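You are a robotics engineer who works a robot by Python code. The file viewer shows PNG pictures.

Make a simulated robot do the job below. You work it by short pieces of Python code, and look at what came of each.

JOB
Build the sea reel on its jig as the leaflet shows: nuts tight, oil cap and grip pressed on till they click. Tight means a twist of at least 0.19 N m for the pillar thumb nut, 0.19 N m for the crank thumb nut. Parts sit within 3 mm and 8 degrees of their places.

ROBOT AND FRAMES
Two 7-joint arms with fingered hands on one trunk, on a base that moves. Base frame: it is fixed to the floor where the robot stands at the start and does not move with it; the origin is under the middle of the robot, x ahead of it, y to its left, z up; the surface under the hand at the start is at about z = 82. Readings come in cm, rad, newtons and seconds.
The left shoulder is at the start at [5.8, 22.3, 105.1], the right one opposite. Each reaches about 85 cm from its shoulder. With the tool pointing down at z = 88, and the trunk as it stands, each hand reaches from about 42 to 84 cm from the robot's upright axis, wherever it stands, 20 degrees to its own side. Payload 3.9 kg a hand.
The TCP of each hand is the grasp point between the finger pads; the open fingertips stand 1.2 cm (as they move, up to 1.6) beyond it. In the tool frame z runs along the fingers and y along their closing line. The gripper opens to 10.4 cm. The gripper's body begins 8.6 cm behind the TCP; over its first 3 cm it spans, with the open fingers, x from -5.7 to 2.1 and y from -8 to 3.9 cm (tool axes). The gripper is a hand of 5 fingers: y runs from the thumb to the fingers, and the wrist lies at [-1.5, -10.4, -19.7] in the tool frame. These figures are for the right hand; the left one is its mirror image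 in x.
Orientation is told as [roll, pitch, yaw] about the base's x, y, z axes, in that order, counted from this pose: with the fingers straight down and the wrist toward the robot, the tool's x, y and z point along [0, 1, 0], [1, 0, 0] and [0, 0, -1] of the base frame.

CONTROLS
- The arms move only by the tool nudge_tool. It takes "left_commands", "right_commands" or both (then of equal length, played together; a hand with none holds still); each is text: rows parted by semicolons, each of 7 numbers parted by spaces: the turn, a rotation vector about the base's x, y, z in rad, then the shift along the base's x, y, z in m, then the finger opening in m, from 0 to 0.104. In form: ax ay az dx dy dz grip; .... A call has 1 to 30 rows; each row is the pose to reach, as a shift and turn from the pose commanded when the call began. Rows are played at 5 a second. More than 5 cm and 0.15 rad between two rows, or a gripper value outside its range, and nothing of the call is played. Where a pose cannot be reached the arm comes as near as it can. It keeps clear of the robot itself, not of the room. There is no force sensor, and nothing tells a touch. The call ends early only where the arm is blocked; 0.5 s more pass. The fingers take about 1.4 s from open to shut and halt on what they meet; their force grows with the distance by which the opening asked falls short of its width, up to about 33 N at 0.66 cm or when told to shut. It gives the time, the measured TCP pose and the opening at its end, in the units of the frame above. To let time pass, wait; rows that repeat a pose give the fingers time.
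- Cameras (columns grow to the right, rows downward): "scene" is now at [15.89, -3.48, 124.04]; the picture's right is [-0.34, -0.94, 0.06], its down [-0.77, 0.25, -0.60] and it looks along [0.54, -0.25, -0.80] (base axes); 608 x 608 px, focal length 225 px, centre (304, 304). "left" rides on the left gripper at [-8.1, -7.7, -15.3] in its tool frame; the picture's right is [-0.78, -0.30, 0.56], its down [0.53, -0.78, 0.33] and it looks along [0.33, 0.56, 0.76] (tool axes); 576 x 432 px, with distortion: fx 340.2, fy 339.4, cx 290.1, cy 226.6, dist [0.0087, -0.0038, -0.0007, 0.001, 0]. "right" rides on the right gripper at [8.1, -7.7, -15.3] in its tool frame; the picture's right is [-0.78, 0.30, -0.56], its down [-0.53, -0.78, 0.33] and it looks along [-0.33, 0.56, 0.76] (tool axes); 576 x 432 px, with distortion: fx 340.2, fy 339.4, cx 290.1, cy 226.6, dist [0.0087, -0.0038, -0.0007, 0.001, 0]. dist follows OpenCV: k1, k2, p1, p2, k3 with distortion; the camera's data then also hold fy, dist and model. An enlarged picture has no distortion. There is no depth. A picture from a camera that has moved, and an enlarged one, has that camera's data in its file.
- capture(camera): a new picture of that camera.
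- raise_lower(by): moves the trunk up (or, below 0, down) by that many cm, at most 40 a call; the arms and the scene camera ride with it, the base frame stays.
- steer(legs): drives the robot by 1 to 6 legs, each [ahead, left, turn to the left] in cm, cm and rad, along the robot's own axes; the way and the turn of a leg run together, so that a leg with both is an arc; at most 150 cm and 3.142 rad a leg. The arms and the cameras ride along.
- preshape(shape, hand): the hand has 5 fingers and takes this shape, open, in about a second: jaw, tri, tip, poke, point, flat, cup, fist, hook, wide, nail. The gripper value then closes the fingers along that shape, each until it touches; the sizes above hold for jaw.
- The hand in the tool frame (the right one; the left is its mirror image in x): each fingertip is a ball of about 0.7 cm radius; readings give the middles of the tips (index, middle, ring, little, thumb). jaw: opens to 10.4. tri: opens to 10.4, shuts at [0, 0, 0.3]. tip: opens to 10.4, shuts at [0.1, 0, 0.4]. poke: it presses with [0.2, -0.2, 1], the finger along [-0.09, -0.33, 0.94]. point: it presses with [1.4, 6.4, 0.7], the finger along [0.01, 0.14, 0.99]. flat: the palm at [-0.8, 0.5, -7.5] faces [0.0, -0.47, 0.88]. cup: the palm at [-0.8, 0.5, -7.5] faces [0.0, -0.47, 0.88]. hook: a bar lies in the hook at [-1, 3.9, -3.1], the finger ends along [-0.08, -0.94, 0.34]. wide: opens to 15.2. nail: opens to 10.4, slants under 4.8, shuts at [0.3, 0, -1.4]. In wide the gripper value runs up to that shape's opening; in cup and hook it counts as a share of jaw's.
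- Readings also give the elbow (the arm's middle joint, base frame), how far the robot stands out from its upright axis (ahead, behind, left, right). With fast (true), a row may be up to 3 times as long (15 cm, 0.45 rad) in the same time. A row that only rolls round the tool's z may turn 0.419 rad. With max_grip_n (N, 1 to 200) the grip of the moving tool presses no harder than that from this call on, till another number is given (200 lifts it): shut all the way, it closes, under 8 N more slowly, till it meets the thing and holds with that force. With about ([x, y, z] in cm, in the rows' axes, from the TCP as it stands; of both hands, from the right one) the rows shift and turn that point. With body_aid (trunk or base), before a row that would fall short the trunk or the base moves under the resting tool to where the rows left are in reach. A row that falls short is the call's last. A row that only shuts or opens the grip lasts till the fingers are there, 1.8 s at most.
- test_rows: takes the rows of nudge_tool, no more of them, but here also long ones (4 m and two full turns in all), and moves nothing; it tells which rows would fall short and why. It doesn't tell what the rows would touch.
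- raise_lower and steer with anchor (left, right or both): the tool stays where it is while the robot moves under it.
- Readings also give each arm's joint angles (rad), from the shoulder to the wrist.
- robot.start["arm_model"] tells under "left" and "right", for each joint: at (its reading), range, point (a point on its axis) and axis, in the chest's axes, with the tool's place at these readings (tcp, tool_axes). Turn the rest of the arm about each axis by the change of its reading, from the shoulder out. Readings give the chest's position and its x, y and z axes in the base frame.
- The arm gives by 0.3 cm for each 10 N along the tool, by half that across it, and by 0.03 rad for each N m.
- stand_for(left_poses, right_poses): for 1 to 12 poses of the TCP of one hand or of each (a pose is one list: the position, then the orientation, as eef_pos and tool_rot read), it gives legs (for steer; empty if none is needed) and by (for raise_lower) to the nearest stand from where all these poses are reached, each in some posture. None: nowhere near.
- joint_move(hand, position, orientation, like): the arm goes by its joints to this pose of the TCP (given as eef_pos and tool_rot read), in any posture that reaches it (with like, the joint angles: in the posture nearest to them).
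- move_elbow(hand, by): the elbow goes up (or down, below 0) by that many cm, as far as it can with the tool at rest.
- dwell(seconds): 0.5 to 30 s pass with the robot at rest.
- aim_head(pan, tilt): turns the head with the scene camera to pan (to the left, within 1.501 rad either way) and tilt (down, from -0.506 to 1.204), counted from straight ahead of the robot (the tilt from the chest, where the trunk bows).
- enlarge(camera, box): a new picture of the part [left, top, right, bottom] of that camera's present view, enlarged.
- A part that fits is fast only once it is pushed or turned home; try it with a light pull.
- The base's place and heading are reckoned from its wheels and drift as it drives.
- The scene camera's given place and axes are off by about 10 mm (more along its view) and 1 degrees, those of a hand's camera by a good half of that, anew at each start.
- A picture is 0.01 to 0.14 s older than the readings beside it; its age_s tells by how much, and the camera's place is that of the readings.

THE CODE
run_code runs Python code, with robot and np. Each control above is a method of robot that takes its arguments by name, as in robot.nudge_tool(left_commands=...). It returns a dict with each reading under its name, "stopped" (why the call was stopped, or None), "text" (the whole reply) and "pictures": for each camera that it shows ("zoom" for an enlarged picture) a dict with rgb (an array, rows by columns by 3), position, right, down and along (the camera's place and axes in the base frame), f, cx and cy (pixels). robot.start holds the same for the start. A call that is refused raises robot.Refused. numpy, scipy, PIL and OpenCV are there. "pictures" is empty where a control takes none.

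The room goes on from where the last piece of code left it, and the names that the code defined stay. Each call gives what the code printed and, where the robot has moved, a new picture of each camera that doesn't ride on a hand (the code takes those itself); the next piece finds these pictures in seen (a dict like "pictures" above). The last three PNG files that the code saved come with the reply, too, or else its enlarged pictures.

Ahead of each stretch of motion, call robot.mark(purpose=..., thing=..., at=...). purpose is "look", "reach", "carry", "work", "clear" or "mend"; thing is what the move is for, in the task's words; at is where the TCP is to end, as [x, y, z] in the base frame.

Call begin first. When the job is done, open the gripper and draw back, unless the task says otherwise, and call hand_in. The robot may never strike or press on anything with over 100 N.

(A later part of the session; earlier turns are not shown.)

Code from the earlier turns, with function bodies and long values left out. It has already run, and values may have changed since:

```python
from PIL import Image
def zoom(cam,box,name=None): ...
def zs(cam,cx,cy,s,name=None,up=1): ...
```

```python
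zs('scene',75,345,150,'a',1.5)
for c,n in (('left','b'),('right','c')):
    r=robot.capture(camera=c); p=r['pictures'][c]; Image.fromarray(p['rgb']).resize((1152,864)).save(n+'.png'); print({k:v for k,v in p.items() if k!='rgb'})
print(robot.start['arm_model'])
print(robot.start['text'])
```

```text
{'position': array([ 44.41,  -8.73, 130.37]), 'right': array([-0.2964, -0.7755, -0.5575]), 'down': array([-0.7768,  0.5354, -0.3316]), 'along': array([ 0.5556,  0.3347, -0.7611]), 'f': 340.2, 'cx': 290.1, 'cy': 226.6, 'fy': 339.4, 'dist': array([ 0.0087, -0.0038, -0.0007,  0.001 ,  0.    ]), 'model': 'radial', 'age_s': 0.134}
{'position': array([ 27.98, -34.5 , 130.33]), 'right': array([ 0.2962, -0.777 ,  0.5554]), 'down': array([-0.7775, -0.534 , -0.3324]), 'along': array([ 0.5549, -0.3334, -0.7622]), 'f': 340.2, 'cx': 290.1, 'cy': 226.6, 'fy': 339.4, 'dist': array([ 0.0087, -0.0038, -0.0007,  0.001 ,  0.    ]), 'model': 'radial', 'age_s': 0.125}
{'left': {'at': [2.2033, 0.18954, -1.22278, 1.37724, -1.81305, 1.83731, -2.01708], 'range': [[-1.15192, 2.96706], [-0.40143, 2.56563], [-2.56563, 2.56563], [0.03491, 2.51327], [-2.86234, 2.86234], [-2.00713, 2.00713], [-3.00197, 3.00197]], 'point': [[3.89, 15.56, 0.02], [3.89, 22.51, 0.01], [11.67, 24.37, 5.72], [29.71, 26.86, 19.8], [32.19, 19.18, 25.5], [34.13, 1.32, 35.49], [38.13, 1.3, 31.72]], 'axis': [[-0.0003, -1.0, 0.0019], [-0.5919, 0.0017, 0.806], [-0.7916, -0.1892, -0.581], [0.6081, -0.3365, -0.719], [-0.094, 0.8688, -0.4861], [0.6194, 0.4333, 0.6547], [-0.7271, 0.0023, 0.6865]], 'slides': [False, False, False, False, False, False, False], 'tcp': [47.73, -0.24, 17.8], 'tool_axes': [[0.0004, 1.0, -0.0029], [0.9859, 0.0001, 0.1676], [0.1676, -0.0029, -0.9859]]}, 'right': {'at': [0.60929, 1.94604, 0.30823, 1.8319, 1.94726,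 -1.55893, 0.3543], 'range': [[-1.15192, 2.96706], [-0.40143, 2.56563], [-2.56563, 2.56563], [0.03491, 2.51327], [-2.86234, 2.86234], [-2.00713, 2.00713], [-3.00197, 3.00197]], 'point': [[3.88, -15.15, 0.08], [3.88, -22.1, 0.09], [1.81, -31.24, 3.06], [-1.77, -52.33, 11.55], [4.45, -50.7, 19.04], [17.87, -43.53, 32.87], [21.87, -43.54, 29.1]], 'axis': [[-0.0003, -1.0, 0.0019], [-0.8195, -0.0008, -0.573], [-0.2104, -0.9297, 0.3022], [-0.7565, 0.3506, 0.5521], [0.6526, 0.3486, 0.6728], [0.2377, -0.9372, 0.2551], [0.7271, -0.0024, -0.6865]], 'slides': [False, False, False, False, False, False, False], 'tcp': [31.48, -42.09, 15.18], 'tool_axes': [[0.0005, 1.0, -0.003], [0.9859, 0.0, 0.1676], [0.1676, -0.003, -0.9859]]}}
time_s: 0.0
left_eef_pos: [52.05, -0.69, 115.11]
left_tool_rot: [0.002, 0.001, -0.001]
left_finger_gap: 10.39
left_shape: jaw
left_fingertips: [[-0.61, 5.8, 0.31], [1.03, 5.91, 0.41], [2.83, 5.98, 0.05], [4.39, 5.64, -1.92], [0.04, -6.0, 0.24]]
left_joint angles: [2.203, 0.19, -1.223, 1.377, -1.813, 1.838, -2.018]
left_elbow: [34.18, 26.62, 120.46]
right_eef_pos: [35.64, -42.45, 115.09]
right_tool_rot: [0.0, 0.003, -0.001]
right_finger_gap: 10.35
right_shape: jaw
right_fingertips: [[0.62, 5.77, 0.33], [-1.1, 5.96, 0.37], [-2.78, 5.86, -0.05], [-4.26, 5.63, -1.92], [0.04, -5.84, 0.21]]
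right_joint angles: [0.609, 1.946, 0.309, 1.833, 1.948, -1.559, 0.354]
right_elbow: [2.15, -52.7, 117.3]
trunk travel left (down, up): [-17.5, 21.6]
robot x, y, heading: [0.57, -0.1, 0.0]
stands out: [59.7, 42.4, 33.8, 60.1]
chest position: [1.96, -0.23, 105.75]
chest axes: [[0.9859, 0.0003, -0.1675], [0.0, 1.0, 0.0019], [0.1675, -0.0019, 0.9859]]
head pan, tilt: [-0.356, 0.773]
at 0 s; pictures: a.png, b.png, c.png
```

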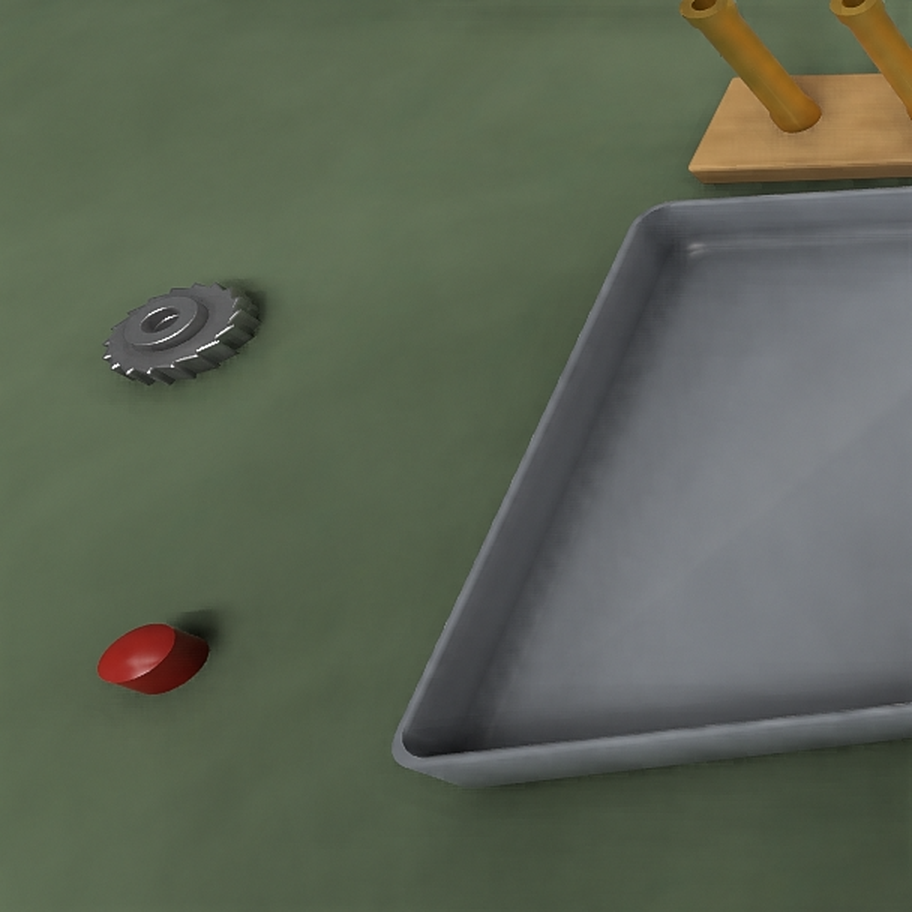

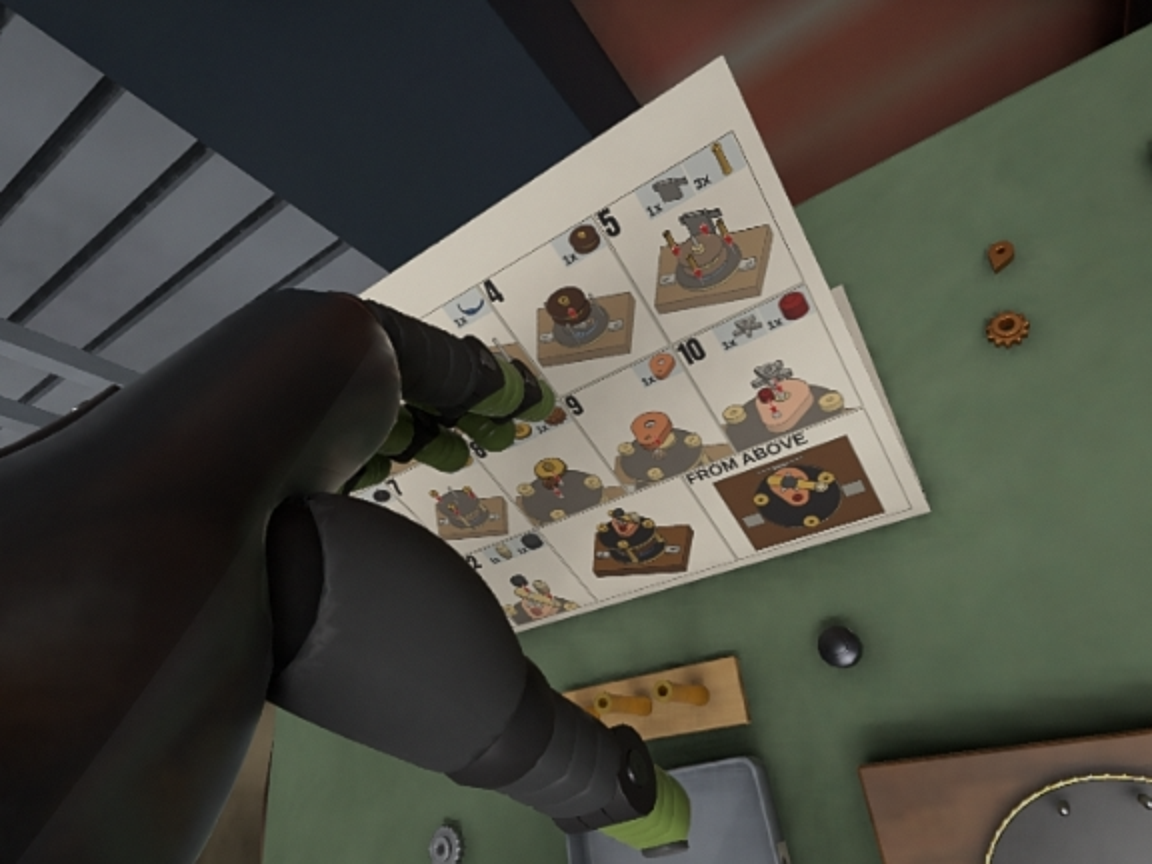

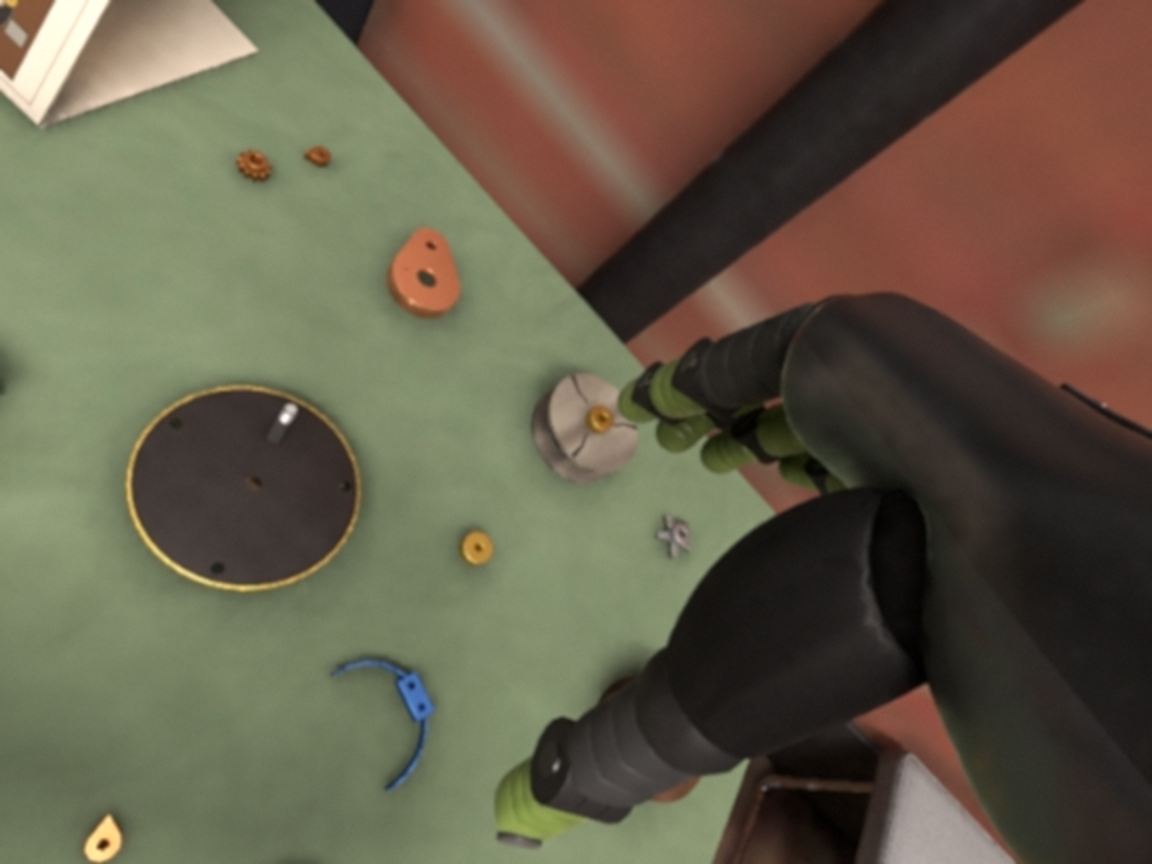

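```python
import cv2, json, pickle, time
from scipy.spatial.transform import Rotation as Rot
np.set_printoptions(precision=3,suppress=True,linewidth=160)
def ray(p,u,v):
    fy=p.get('fy',p['f'])
    x=(u-p['cx'])/p['f']; y=(v-p['cy'])/fy
    if p.get('dist') is not None:
        K=np.array([[p['f'],0,p['cx']],[0,fy,p['cy']],[0,0,1]])
        x,y=cv2.undistortPoints(np.array([[[u,v]]],float),K,np.array(p['dist']))[0,0]
    d=x*np.array(p['right'])+y*np.array(p['down'])+np.array(p['along'])
    return np.array(p['position']),d/np.linalg.norm(d)
def onz(p,u,v,z):
    o,d=ray(p,u,v); return o+d*(z-o[2])/d[2]
def tri(obs):
    A=np.zeros((3,3));b=np.zeros(3)
    for p,u,v in obs:
        o,d=ray(p,u,v);M=np.eye(3)-np.outer(d,d);A+=M;b+=M@o
    X=np.linalg.solve(A,b)
    return X,[round(float(np.linalg.norm(np.cross(X-ray(p,u,v)[0],ray(p,u,v)[1]))),2) for p,u,v in obs]
S0=robot.start['pictures']['scene']
L0=robot.capture(camera='left')['pictures']['left'];R0=robot.capture(camera='right')['pictures']['right']
print('pinion',tri([(S0,286.3,237),(L0,504,163.5),(R0,127,81)]))
print('pawl',tri([(S0,290.6,224.5),(L0,500.5,126),(R0,160,77)]))
print('nut',tri([(S0,407.7,258.8),(R0,239,274)]))
print('plate',tri([(S0,367,280.3),(R0,127,242)]))
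for n,(u,v) in dict(jig=(268,334),ratchet=(30,324),cap=(24,377),blacknut=(223,282),pawl1=(290,225),pinion=(286,237),cover=(333,226),decoy=(391,224),star=(428,227),foot=(460,222),spool=(479,262),nut1=(407,260),plate=(367,282),spring=(435,291),crank=(483,334),gear=(550,330),nut2=(538,374),pawl2=(429,349),grip=(416,372),pil1=(129,289),pil2=(151,289),pil3=(173,288),tl=(0,205),tr=(457,207),fr=(608,372),f1=(0,495),f2=(420,440),leafR=(257,262),leafL=(72,267)).items():
    print(n,onz(S0,u,v,82.5))
```

```text
pinion (array([ 67.983, -19.968,  82.792]), [0.37, 0.25, 0.21])
pawl (array([ 73.013, -22.895,  82.955]), [0.43, 0.2, 0.29])
nut (array([ 49.968, -50.124,  82.171]), [0.3, 0.3])
plate (array([ 45.252, -33.713,  83.392]), [0.3, 0.3])
jig [39.069 -6.528 82.5  ]
ratchet [56.152 37.729 82.5  ]
cap [44.113 35.471 82.5  ]
blacknut [56.285  0.09  82.5  ]
pawl1 [ 74.041 -22.715  82.5  ]
pinion [ 68.713 -19.745  82.5  ]
cover [ 69.957 -35.581  82.5  ]
decoy [ 65.854 -54.563  82.5  ]
star [ 61.071 -65.765  82.5  ]
foot [ 60.401 -78.786  82.5  ]
spool [ 42.807 -69.29   82.5  ]
nut1 [ 49.661 -49.218  82.5  ]
plate [ 45.708 -34.025  82.5  ]
spring [ 37.809 -49.238  82.5  ]
crank [ 24.209 -51.285  82.5  ]
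gear [ 19.919 -67.493  82.5  ]
nut2 [ 13.514 -54.858  82.5  ]
pawl2 [ 25.187 -37.133  82.5  ]
grip [ 22.015 -31.412  82.5  ]
pil1 [60.358 20.499 82.5  ]
pil2 [58.918 15.904 82.5  ]
pil3 [57.775 11.237 82.5  ]
tl [106.673  57.983  82.5  ]
tr [ 68.398 -84.899  82.5  ]
fr [  8.845 -69.662  82.5  ]
f1 [26.659 33.374 82.5  ]
f2 [ 12.327 -24.887  82.5  ]
leafR [60.774 -9.275 82.5  ]
leafL [71.761 33.528 82.5  ]
at 0 s; pictures: none, as the robot has not moved
```

```python
SH=[]  # all shots with robot state
def rd(r): return {k:v for k,v in r.items() if k not in('pictures','text','arm_model')}
ST=rd(robot.start)
def shot(cam,box=None,tag=''):
    global ST
    if box is None: r=robot.capture(camera=cam); p=r['pictures'][cam]
    else: r=robot.enlarge(camera=cam,box=[float(b) for b in box]); p=r['pictures']['zoom']
    p=dict(p); p['cam']=cam; p['tag']=tag; p['box']=box; p['st']=dict(ST); p['id']=len(SH); SH.append(p)
    return p
r=robot.capture(camera='scene'); print(r.keys())
for (cx,cy) in [(267,335),(367,280),(310,230),(435,320),(440,240),(510,350),(52,345),(150,290),(225,290)]:
    shot('scene',[cx-51,cy-51,cx+51,cy+51],'start')
shot('scene',[202,270,332,400],'start');shot('scene');shot('left');shot('right')
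robot.mark(purpose='look',thing='the parts on the left of the table',at=[52,-0.7,115.1])
r=robot.aim_head(pan=0.35,tilt=0.80); ST=rd(r); print(r['text'])
```

```text
dict_keys(['stopped', 'text', 'taken', 'pictures'])
time_s: 1.5
left_eef_pos: [52.02, -0.64, 115.1]
left_tool_rot: [0.002, 0.001, -0.001]
left_finger_gap: 10.39
left_shape: jaw
left_fingertips: [[-0.61, 5.8, 0.31], [1.03, 5.91, 0.41], [2.83, 5.98, 0.05], [4.39, 5.64, -1.92], [0.04, -6.0, 0.24]]
left_joint angles: [2.203, 0.19, -1.223, 1.379, -1.812, 1.84, -2.018]
left_elbow: [34.6, 26.47, 120.15]
right_eef_pos: [35.63, -42.43, 115.12]
right_tool_rot: [0.002, 0.003, -0.001]
right_finger_gap: 10.35
right_shape: jaw
right_fingertips: [[0.62, 5.77, 0.33], [-1.1, 5.96, 0.37], [-2.78, 5.86, -0.05], [-4.26, 5.63, -1.92], [0.04, -5.84, 0.21]]
right_joint angles: [0.607, 1.948, 0.309, 1.831, 1.95, -1.559, 0.354]
right_elbow: [2.04, -52.65, 117.28]
trunk travel left (down, up): [-17.5, 21.6]
robot x, y, heading: [0.57, -0.1, 0.0]
stands out: [59.7, 42.4, 33.8, 60.1]
chest position: [1.96, -0.22, 105.75]
chest axes: [[0.9859, 0.0003, -0.1675], [0.0, 1.0, 0.0019], [0.1675, -0.0019, 0.9859]]
head pan, tilt: [0.353, 0.798]
at 1 s; pictures: scene, 034_zoom.png, 035_zoom.png, 036_zoom.png
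```

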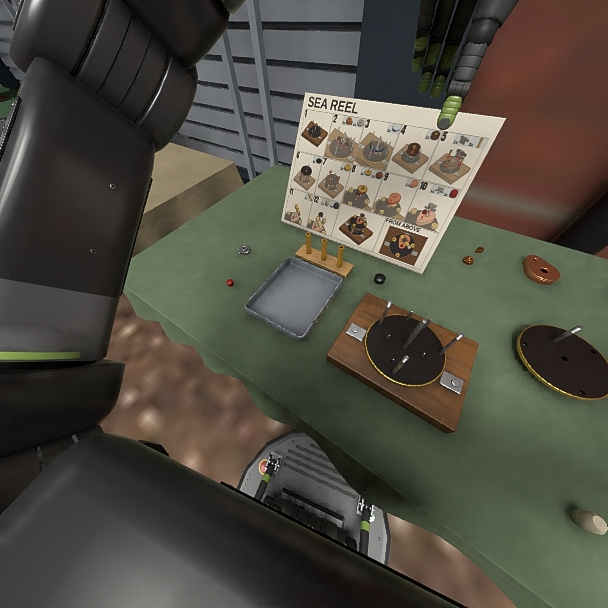

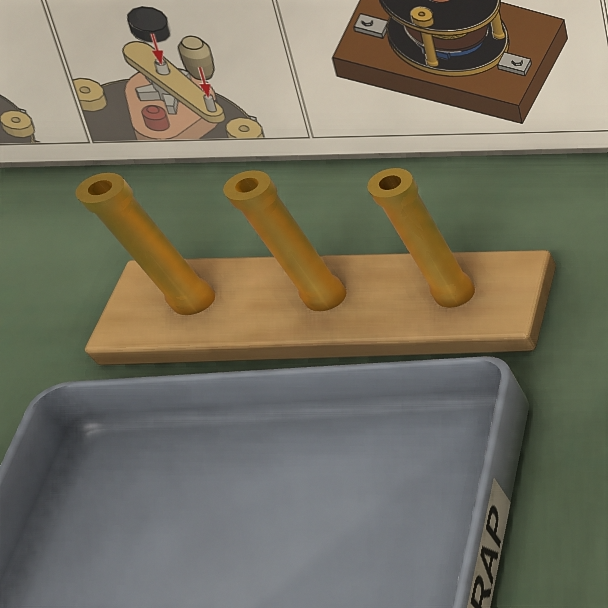

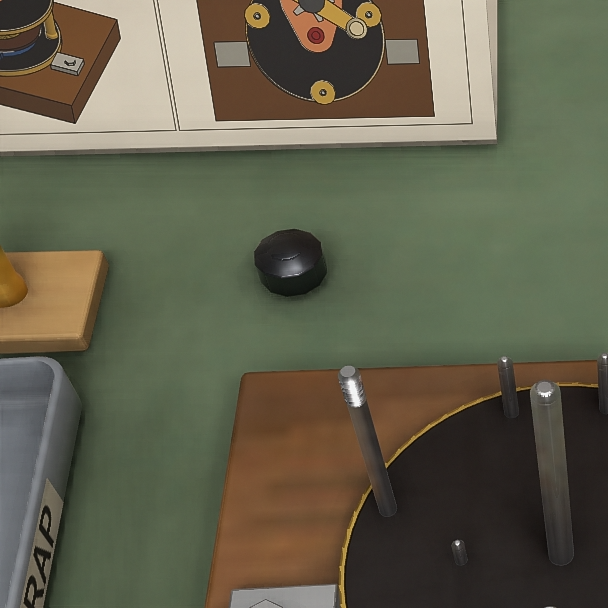

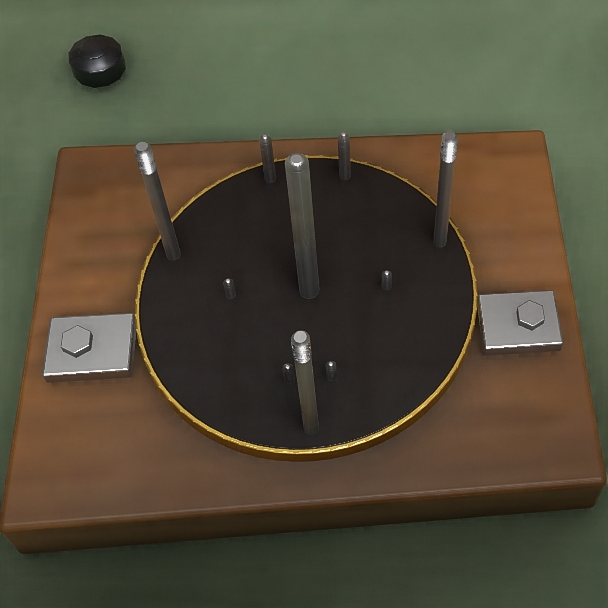

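```python
S1=shot('scene')
def sshot(cx,cy,s=102,tag='',cam='scene'):
    if cam=='scene':
        cx=min(max(cx,s/2),608-s/2);cy=min(max(cy,s/2),608-s/2)
        return shot(cam,[cx-s/2,cy-s/2,cx+s/2,cy+s/2],tag)
    w=s;h=s*0.75
    cx=min(max(cx,w/2),576-w/2);cy=min(max(cy,h/2),432-h/2)
    return shot(cam,[cx-w/2,cy-h/2,cx+w/2,cy+h/2],tag)
def save(p,name,up=1.5):
    a=p['rgb'] if isinstance(p,dict) else p
    im=Image.fromarray(a)
    if up!=1: im=im.resize((int(im.width*up),int(im.height*up)),Image.LANCZOS)
    im.save(name+'.png')
pa=sshot(412,342,110,'jig');pb=sshot(240,262,102,'ratchet');sshot(335,262,102,'pillars');sshot(500,262,102,'pinion');sshot(557,360,102,'plate')
save(pa,'a');save(pb,'b')
robot.mark(purpose='look',thing='the third pillar thumb nut',at=[35.6,-42.4,115.1])
r=robot.aim_head(pan=-0.95,tilt=0.80); ST=rd(r); S2=shot('scene'); save(S2,'c')
print(len(SH))
```

```text
20
at 3 s; pictures: scene, a.png, b.png, c.png
```

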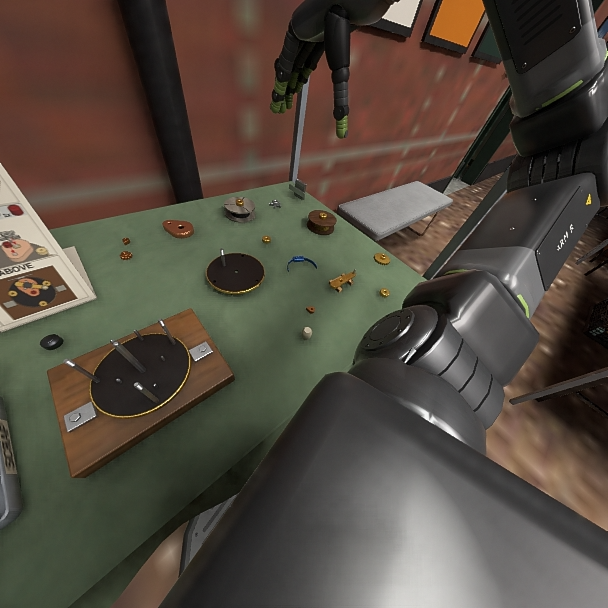

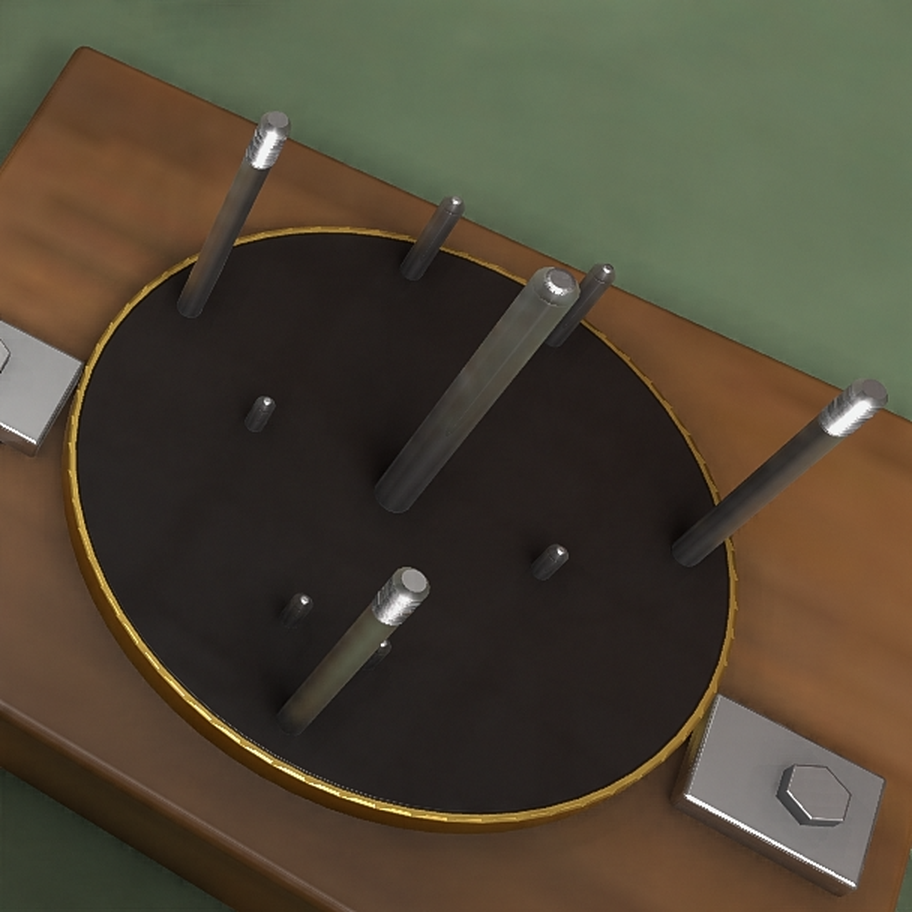

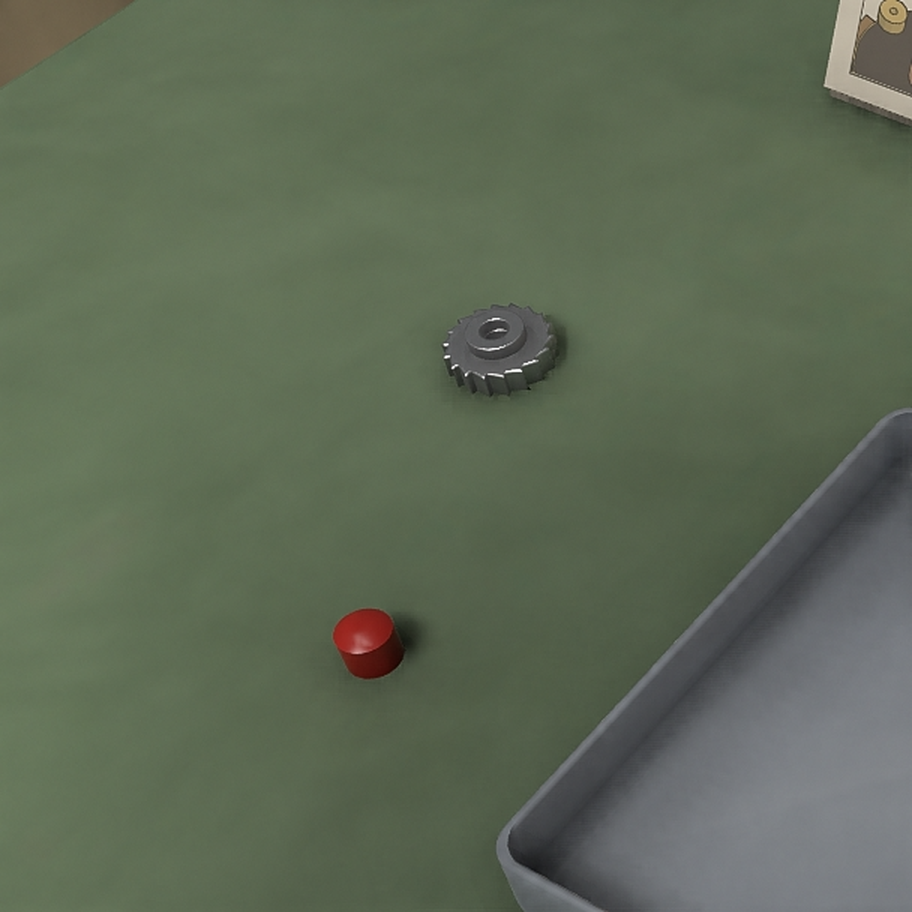

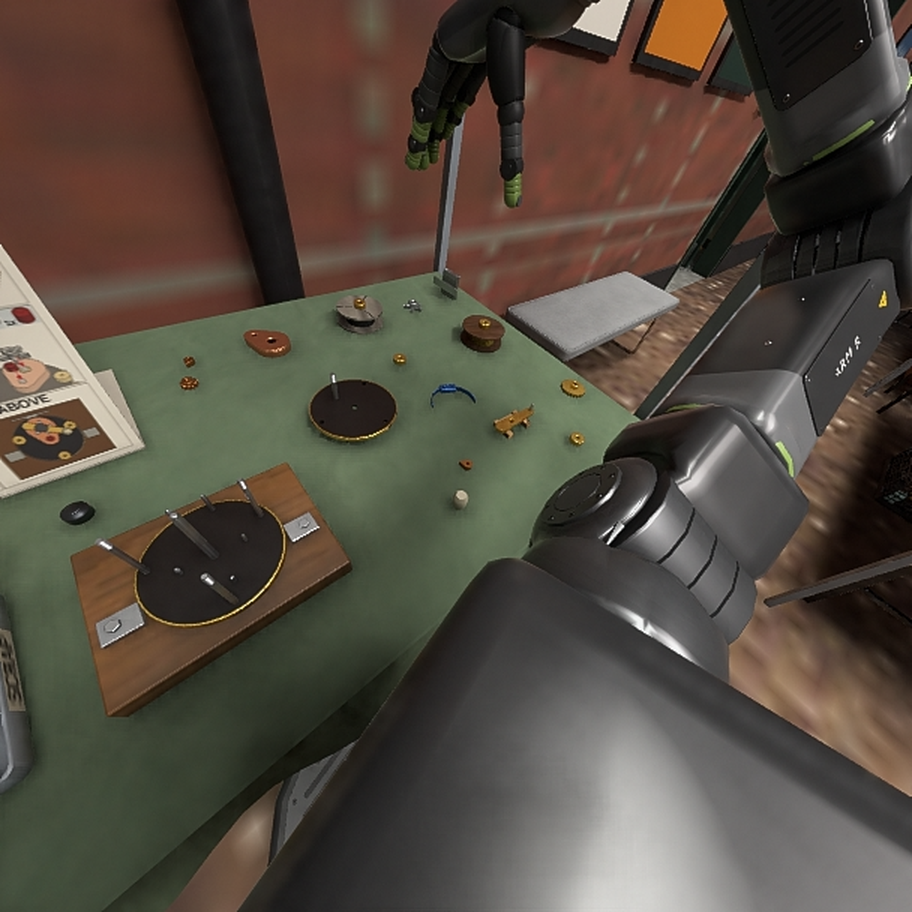

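```python
save(sshot(236,272,80,'plate'),'a');save(sshot(290,215,130,'far'),'b');save(sshot(350,290,130,'near'),'c')
sshot(140,370,130,'jig');sshot(150,238,102,'cover')
```

```text
at 3 s; pictures: a.png, b.png, c.png
```

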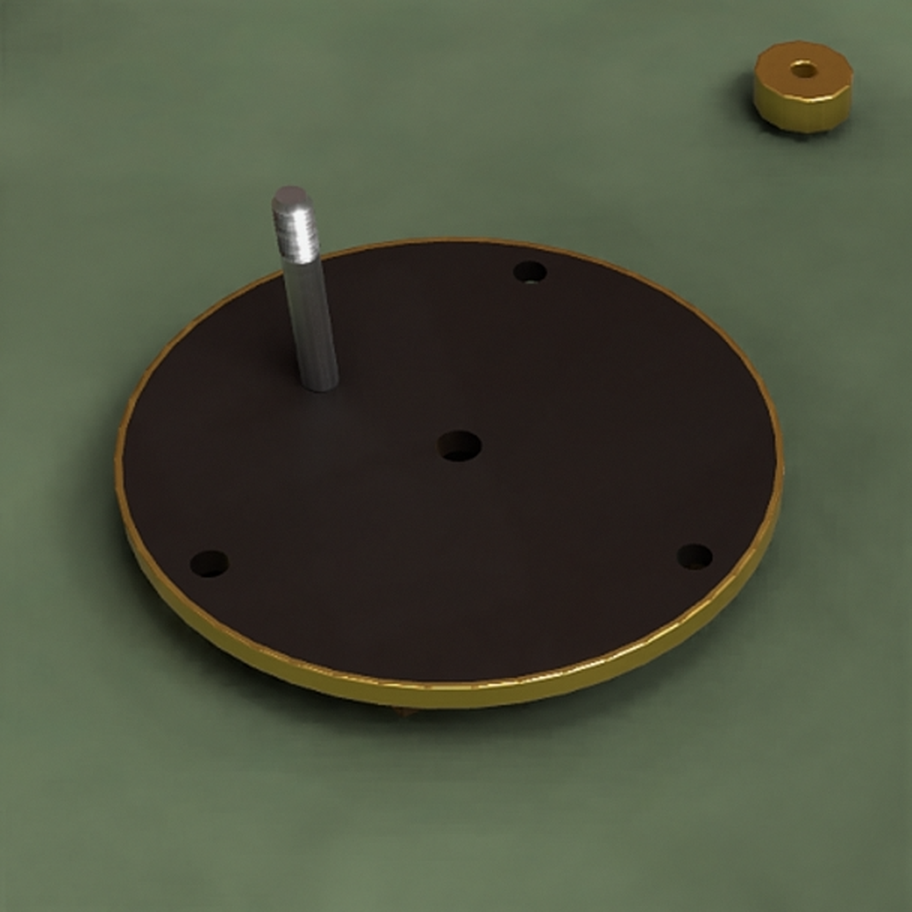

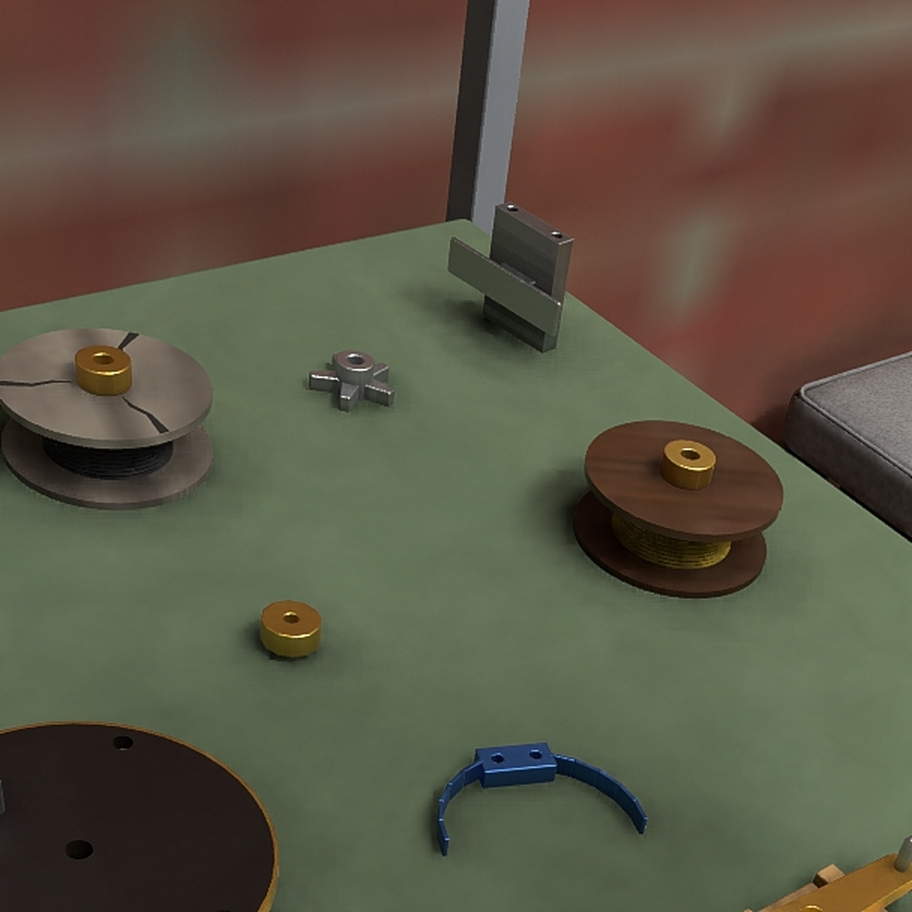

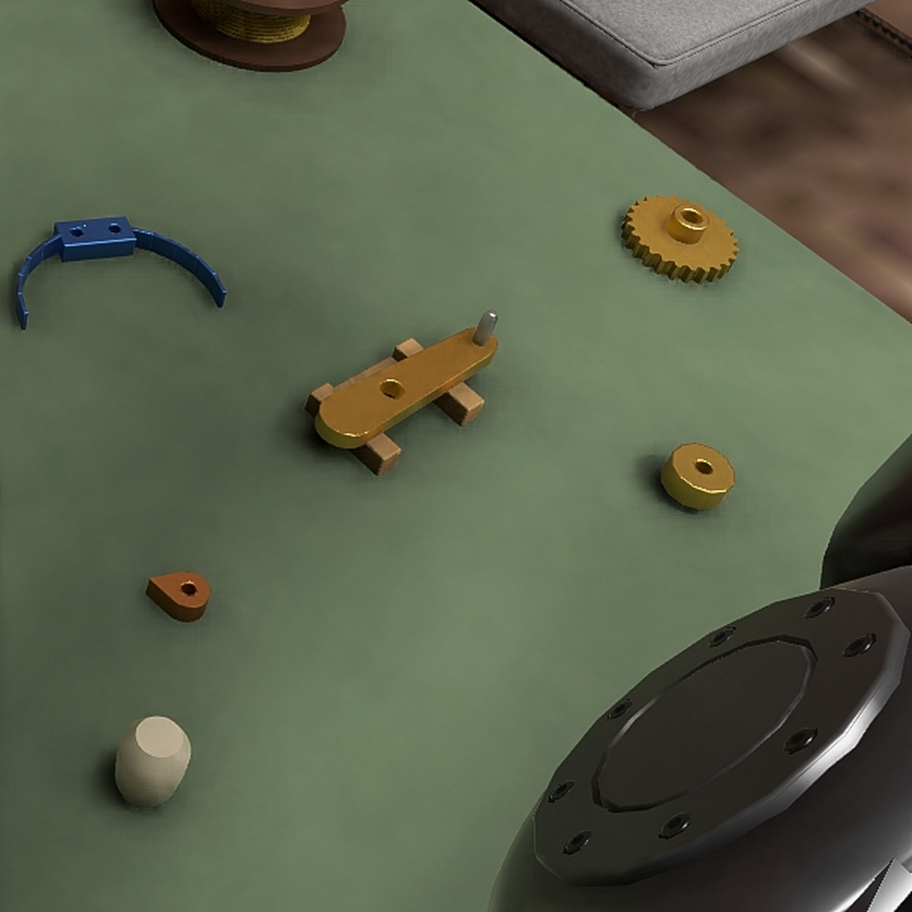

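```python
from scipy.optimize import least_squares
AM=robot.start['arm_model']
R0T=np.array([[0,1,0],[1,0,0],[0,0,-1.]]).T
def Rtool(rpy): return Rot.from_euler('xyz',rpy).as_matrix()@R0T
def rodr(a,t):
    K=np.array([[0,-a[2],a[1]],[a[2],0,-a[0]],[-a[1],a[0],0]]);return np.eye(3)+np.sin(t)*K+(1-np.cos(t))*K@K
for h in AM:
    AM[h]['ax']=np.array(AM[h]['axis']);AM[h]['ax']/=np.linalg.norm(AM[h]['ax'],axis=1)[:,None];AM[h]['pt']=np.array(AM[h]['point']);AM[h]['rg']=np.array(AM[h]['range'])
def fk(h,q,full=False):
    m=AM[h];R=np.eye(3);t=np.zeros(3);P=[];A=[]
    for i in range(7):
        P.append(R@m['pt'][i]+t);A.append(R@m['ax'][i])
        Ri=rodr(m['ax'][i],q[i]-m['at'][i]);ti=m['pt'][i]-Ri@m['pt'][i]
        t=R@ti+t;R=R@Ri
    p=R@np.array(m['tcp'])+t;Rt=R@np.array(m['tool_axes']).T
    return (p,Rt,np.array(P),np.array(A)) if full else (p,Rt)
def ik(h,p,R,q0,n=60,marg=0.05):
    q=np.array(q0,float);lo=AM[h]['rg'][:,0]+marg;hi=AM[h]['rg'][:,1]-marg
    for it in range(n):
        pp,RR,P,A=fk(h,q,True)
        e=np.r_[(p-pp)/30,Rot.from_matrix(R@RR.T).as_rotvec()]
        if np.linalg.norm(e)<1e-3: return q,True
        J=np.vstack([np.cross(A,pp-P).T/30,A.T])
        w=np.ones(7)
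        for k in range(2):
            Jw=J*w;dq=w*(Jw.T@np.linalg.solve(Jw@Jw.T+1e-3*np.eye(6),e))
            bad=((q<=lo+1e-6)&(dq<0))|((q>=hi-1e-6)&(dq>0))
            if not bad.any():break
            w[bad]=0
        s=np.abs(dq).max()
        if s>0.3:dq*=0.3/s
        q=np.clip(q+dq,lo,hi)
    return q,False
CP=np.array(ST['chest position']);CR=np.array(ST['chest axes']).T
def tochest(p,R): return CR.T@(np.array(p)-CP),CR.T@R
for h in ('left','right'):
    p,R=fk(h,ST[h+'_joint angles']);print(CP+CR@p,ST[h+'_eef_pos'])
def yawrange(h,p,y0):
    pc,Rc=tochest(p,Rtool([0,0,y0]))
    q,ok=ik(h,pc,Rc,AM['right']['at'] if h=='right' else np.array(AM['right']['at'])*np.array([1,1,-1,1,-1,-1,-1]) ,200)
    if not ok: return None
    out=[]
    for s in (-1,1):
        qq=q.copy();y=y0
        while abs(y-y0)<4:
            pc,Rc=tochest(p,Rtool([0,0,y+s*0.1]));q2,ok=ik(h,pc,Rc,qq)
            if not ok:break
            qq=q2;y+=s*0.1
        out.append(round(y,1))
    return out
t0=time.time()
for x in (25,35,45,55,65,75):
    print(x,[(y,yawrange('right',[x,y,86],np.arctan2(y+22,x-5)+0.5)) for y in (15,0,-15,-30,-45,-60)])
print(time.time()-t0)
save(sshot(310,100,102,'hand'),'a');save(sshot(300,310,260,'hand','right'),'b')
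```

```text
[ 52.011  -0.515 115.279] [52.05, -0.71, 115.09]
[ 35.545 -42.359 115.325] [35.63, -42.45, 115.08]
25 [(15, None), (0, None), (-15, None), (-30, None), (-45, None), (-60, [np.float64(-3.7), np.float64(2.7)])]
35 [(15, None), (0, None), (-15, None), (-30, None), (-45, [np.float64(-2.7), np.float64(3.3)]), (-60, [np.float64(-1.9), np.float64(2.1)])]
45 [(15, None), (0, None), (-15, [np.float64(-0.5), np.float64(2.5)]), (-30, [np.float64(-2.1), np.float64(3.7)]), (-45, [np.float64(-2.6), np.float64(3.1)]), (-60, [np.float64(-3.1), np.float64(1.5)])]
55 [(15, None), (0, None), (-15, [np.float64(-0.3), np.float64(1.6)]), (-30, [np.float64(-1.6), np.float64(2.1)]), (-45, [np.float64(-2.3), np.float64(1.6)]), (-60, [np.float64(-2.3), np.float64(0.8)])]
65 [(15, None), (0, None), (-15, None), (-30, [np.float64(-0.7), np.float64(1.1)]), (-45, [np.float64(-1.4), np.float64(0.6)]), (-60, None)]
75 [(15, None), (0, None), (-15, None), (-30, None), (-45, None), (-60, None)]
3.6036717891693115
at 3 s; pictures: a.png, b.png
```

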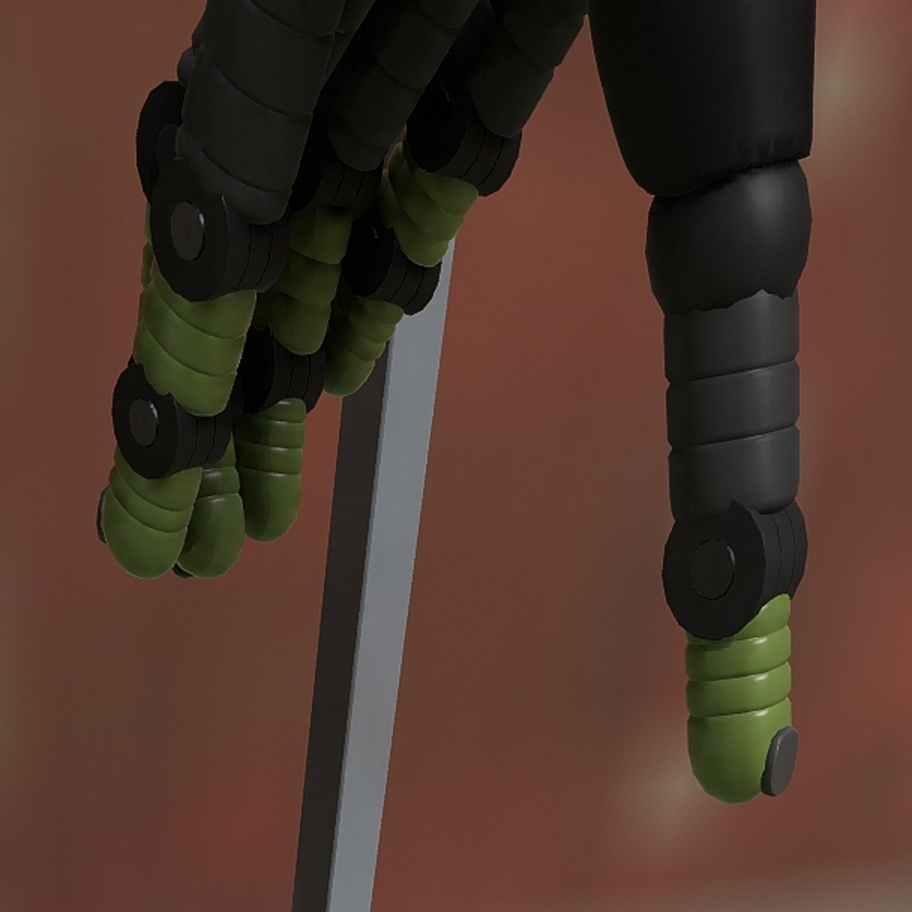

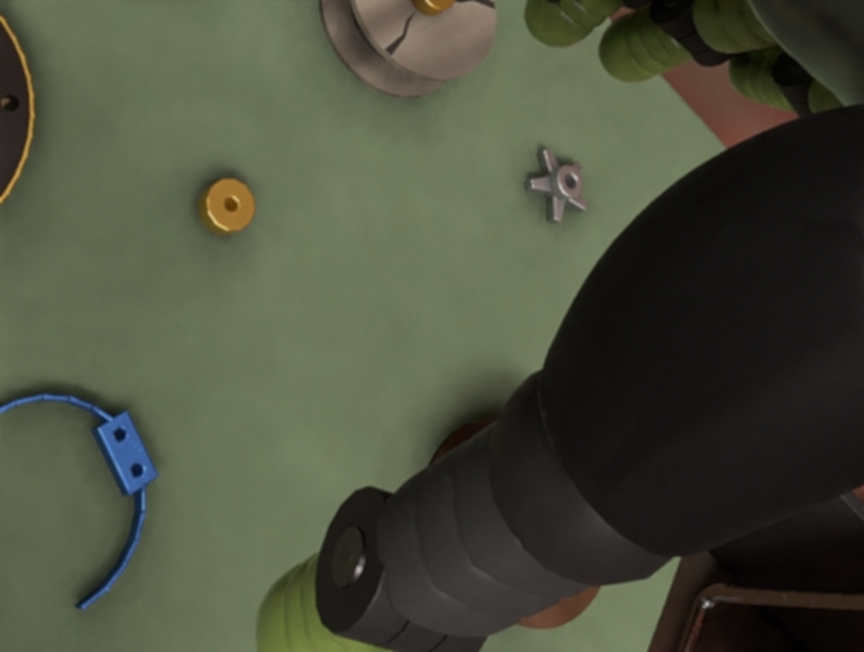

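```python
rng=np.random.default_rng(0)
def ikms(h,p,yaw,n=8,marg=0.05):
    pc,Rc=tochest(p,Rtool([0,0,yaw]))
    base=np.array([1.0,0.8,0.8,1.4,0.5,-0.5,0.5])
    for k in range(n):
        q0=np.array(AM[h]['at']) if k==0 else rng.uniform(AM[h]['rg'][:,0],AM[h]['rg'][:,1])*0.7
        q,ok=ik(h,pc,Rc,q0,50,marg)
        if ok: return q
    return None
t0=time.time()
for p in ([45,0,87],[55,0,87],[50,-10,87],[60,-10,87],[39,-6.5,87]):
    print(p)
    for yaw in (-1,-0.5,0,0.5,1,1.5,2,2.5,3):
        q=ikms('right',p,yaw)
        print('  ',yaw,None if q is None else (np.round(q,2),np.round(CP+CR@fk('right',q,True)[2][3])))
print(time.time()-t0)
r=robot.test_rows(right_commands='0 0 1.2 0.034 0.36 -0.2 0.05; 0 0 1.2 0.034 0.36 -0.28 0.05');print(r)
print(robot.stand_for(right_poses=[[39,-6.5,87,0,0,1.2],[25,-37,83,0,0,0],[73,-22.8,83,0,0,0.5]]))
```

```text
[45, 0, 87]
   -1 (array([ 1.95,  0.05, -1.74,  1.71, -1.7 ,  1.95, -0.54]), array([ 38., -22., 112.]))
   -0.5 (array([ 1.79,  0.19, -1.57,  1.93, -2.05,  1.95, -1.  ]), array([ 38., -26., 107.]))
   0 (array([ 1.5 ,  0.31, -1.29,  2.08, -2.35,  1.89, -1.63]), array([ 37., -30.,  98.]))
   0.5 None
   1 (array([ 0.92,  0.07, -0.49,  2.01,  0.74, -1.91, -0.02]), array([ 29., -24.,  82.]))
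   1.5 (array([ 2.47,  0.25, -2.5 ,  1.83, -0.  ,  0.43,  1.89]), array([ 31., -29., 125.]))
   2 (array([ 2.31,  0.25, -2.36,  1.59, -0.16,  0.85,  1.6 ]), array([ 34., -29., 121.]))
   2.5 None
   3 (array([ 1.62,  0.12, -1.31,  1.18, -1.14,  1.96,  1.35]), array([ 38., -24., 102.]))
[55, 0, 87]
   -1 (array([ 1.9 ,  0.  , -1.74,  1.33,  1.28, -1.88,  2.25]), array([ 38., -20., 110.]))
   -0.5 (array([ 1.64,  0.16, -1.4 ,  1.58,  0.83, -1.9 ,  1.75]), array([ 38., -25., 102.]))
   0 (array([ 0.91, -0.29, -0.41,  1.73, -0.24, -1.93,  0.36]), array([ 28., -12.,  83.]))
   0.5 (array([ 1.14,  0.17, -0.72,  1.74,  0.6 , -1.7 ,  0.43]), array([ 34., -26.,  88.]))
   1 (array([ 1.55,  0.46, -1.25,  1.61,  1.34, -1.16,  0.11]), array([ 36., -35., 100.]))
   1.5 (array([ 1.17,  0.04, -0.45,  1.37, -2.1 ,  1.79,  2.44]), array([ 34., -23.,  89.]))
   2 (array([ 1.37,  0.07, -0.66,  1.05, -1.76,  1.84,  1.98]), array([ 37., -23.,  95.]))
   2.5 (array([ 1.8 ,  0.02, -1.67,  0.65, -0.84,  1.74,  1.32]), array([ 39., -21., 107.]))
   3 None
[50, -10, 87]
   -1 (array([ 1.9 ,  0.34, -1.71,  1.79,  1.27, -1.94,  2.37]), array([ 37., -32., 110.]))
   -0.5 (array([ 1.67,  0.49, -1.44,  1.98,  0.93, -1.91,  1.84]), array([ 36., -36., 103.]))
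   0 (array([-1.06,  2.52,  1.23,  2.08,  1.08, -1.26,  1.57]), array([ 32., -40., 114.]))
   0.5 (array([-0.78,  2.52,  0.85,  2.05,  1.27, -0.65,  1.09]), array([ 29., -40., 120.]))
   1 (array([-0.77,  2.5 ,  0.78,  1.9 ,  2.02, -0.45, -0.08]), array([ 29., -41., 120.]))
   1.5 (array([-0.95,  2.48,  0.96,  1.68,  2.46, -0.77, -0.95]), array([ 30., -41., 116.]))
   2 (array([ 1.41,  0.53, -0.99,  1.44, -1.32,  1.66,  2.05]), array([ 34., -37.,  97.]))
   2.5 (array([ 2.22,  0.24, -2.47,  1.22, -0.17,  1.41,  1.02]), array([ 35., -29., 119.]))
   3 (array([ 2.02,  0.23, -2.1 ,  1.08, -0.61,  1.76,  0.84]), array([ 37., -28., 113.]))
[60, -10, 87]
   -1 None
   -0.5 (array([ 0.97, -0.35, -0.14,  1.58, -0.62, -1.87,  0.46]), array([ 29., -11.,  85.]))
   0 (array([ 0.98, -0.07, -0.27,  1.68, -0.03, -1.86,  0.27]), array([ 31., -19.,  84.]))
   0.5 (array([ 1.08,  0.22, -0.43,  1.63,  0.61, -1.69,  0.09]), array([ 32., -29.,  87.]))
   1 (array([ 1.08, -0.16,  0.11,  1.45,  0.36, -1.95, -0.77]), array([ 33., -17.,  87.]))
   1.5 (array([ 1.43,  0.41, -0.89,  1.15,  1.57, -1.52, -0.87]), array([ 35., -34.,  97.]))
   2 (array([ 1.7 ,  0.3 , -1.38,  0.76, -1.08,  1.63,  1.64]), array([ 38., -30., 104.]))
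   2.5 None
   3 None
[39, -6.5, 87]
   -1 (array([ 2.  ,  0.22, -1.75,  2.08,  1.53, -1.96,  2.79]), array([ 37., -28., 113.]))
   -0.5 (array([ 1.9 ,  0.36, -1.66,  2.27,  1.22, -1.92,  2.34]), array([ 37., -32., 110.]))
   0 (array([ 1.88,  0.54, -1.64,  2.39, -2.11,  1.66, -1.31]), array([ 35., -38., 109.]))
   0.5 (array([-0.81,  2.52,  1.01,  2.4 ,  1.05, -0.92,  1.49]), array([ 29., -40., 120.]))
   1 (array([-0.64,  2.52,  0.76,  2.3 ,  1.38, -0.41,  0.74]), array([ 27., -40., 123.]))
   1.5 (array([-0.77,  2.47,  0.85,  2.12,  2.26, -0.51, -0.59]), array([ 28., -42., 120.]))
   2 (array([-0.92,  2.52,  1.  ,  1.92,  2.52, -0.87, -1.22]), array([ 31., -40., 117.]))
   2.5 (array([ 1.23,  0.38, -0.81,  1.74,  1.82, -1.95, -1.13]), array([ 34., -33.,  91.]))
   3 (array([ 1.5 ,  0.37, -1.2 ,  1.61,  2.03, -1.96, -1.6 ]), array([ 36., -32.,  99.]))
3.0554723739624023
{'stopped': None, 'text': 'every row is in reach\nright fingertips at the last pose, as now bent (base frame): [[40.5, -0.8, 86.9], [42.1, -1.3, 86.8], [43.7, -1.9, 87.2], [45.0, -2.7, 89.1], [36.8, -11.9, 87.0]]', 'every row is in reach': '', 'right fingertips at the last pose, as now bent (base frame)': [[40.5, -0.8, 86.9], [42.1, -1.3, 86.8], [43.7, -1.9, 87.2], [45.0, -2.7, 89.1], [36.8, -11.9, 87.0]], 'pictures': {}}
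{'stopped': None, 'text': 'legs: [[7.5, 7.5, 0.0]]\nby: 0.0', 'legs': [[7.5, 7.5, 0.0]], 'by': 0.0, 'pictures': {}}
at 3 s; pictures: scene
```

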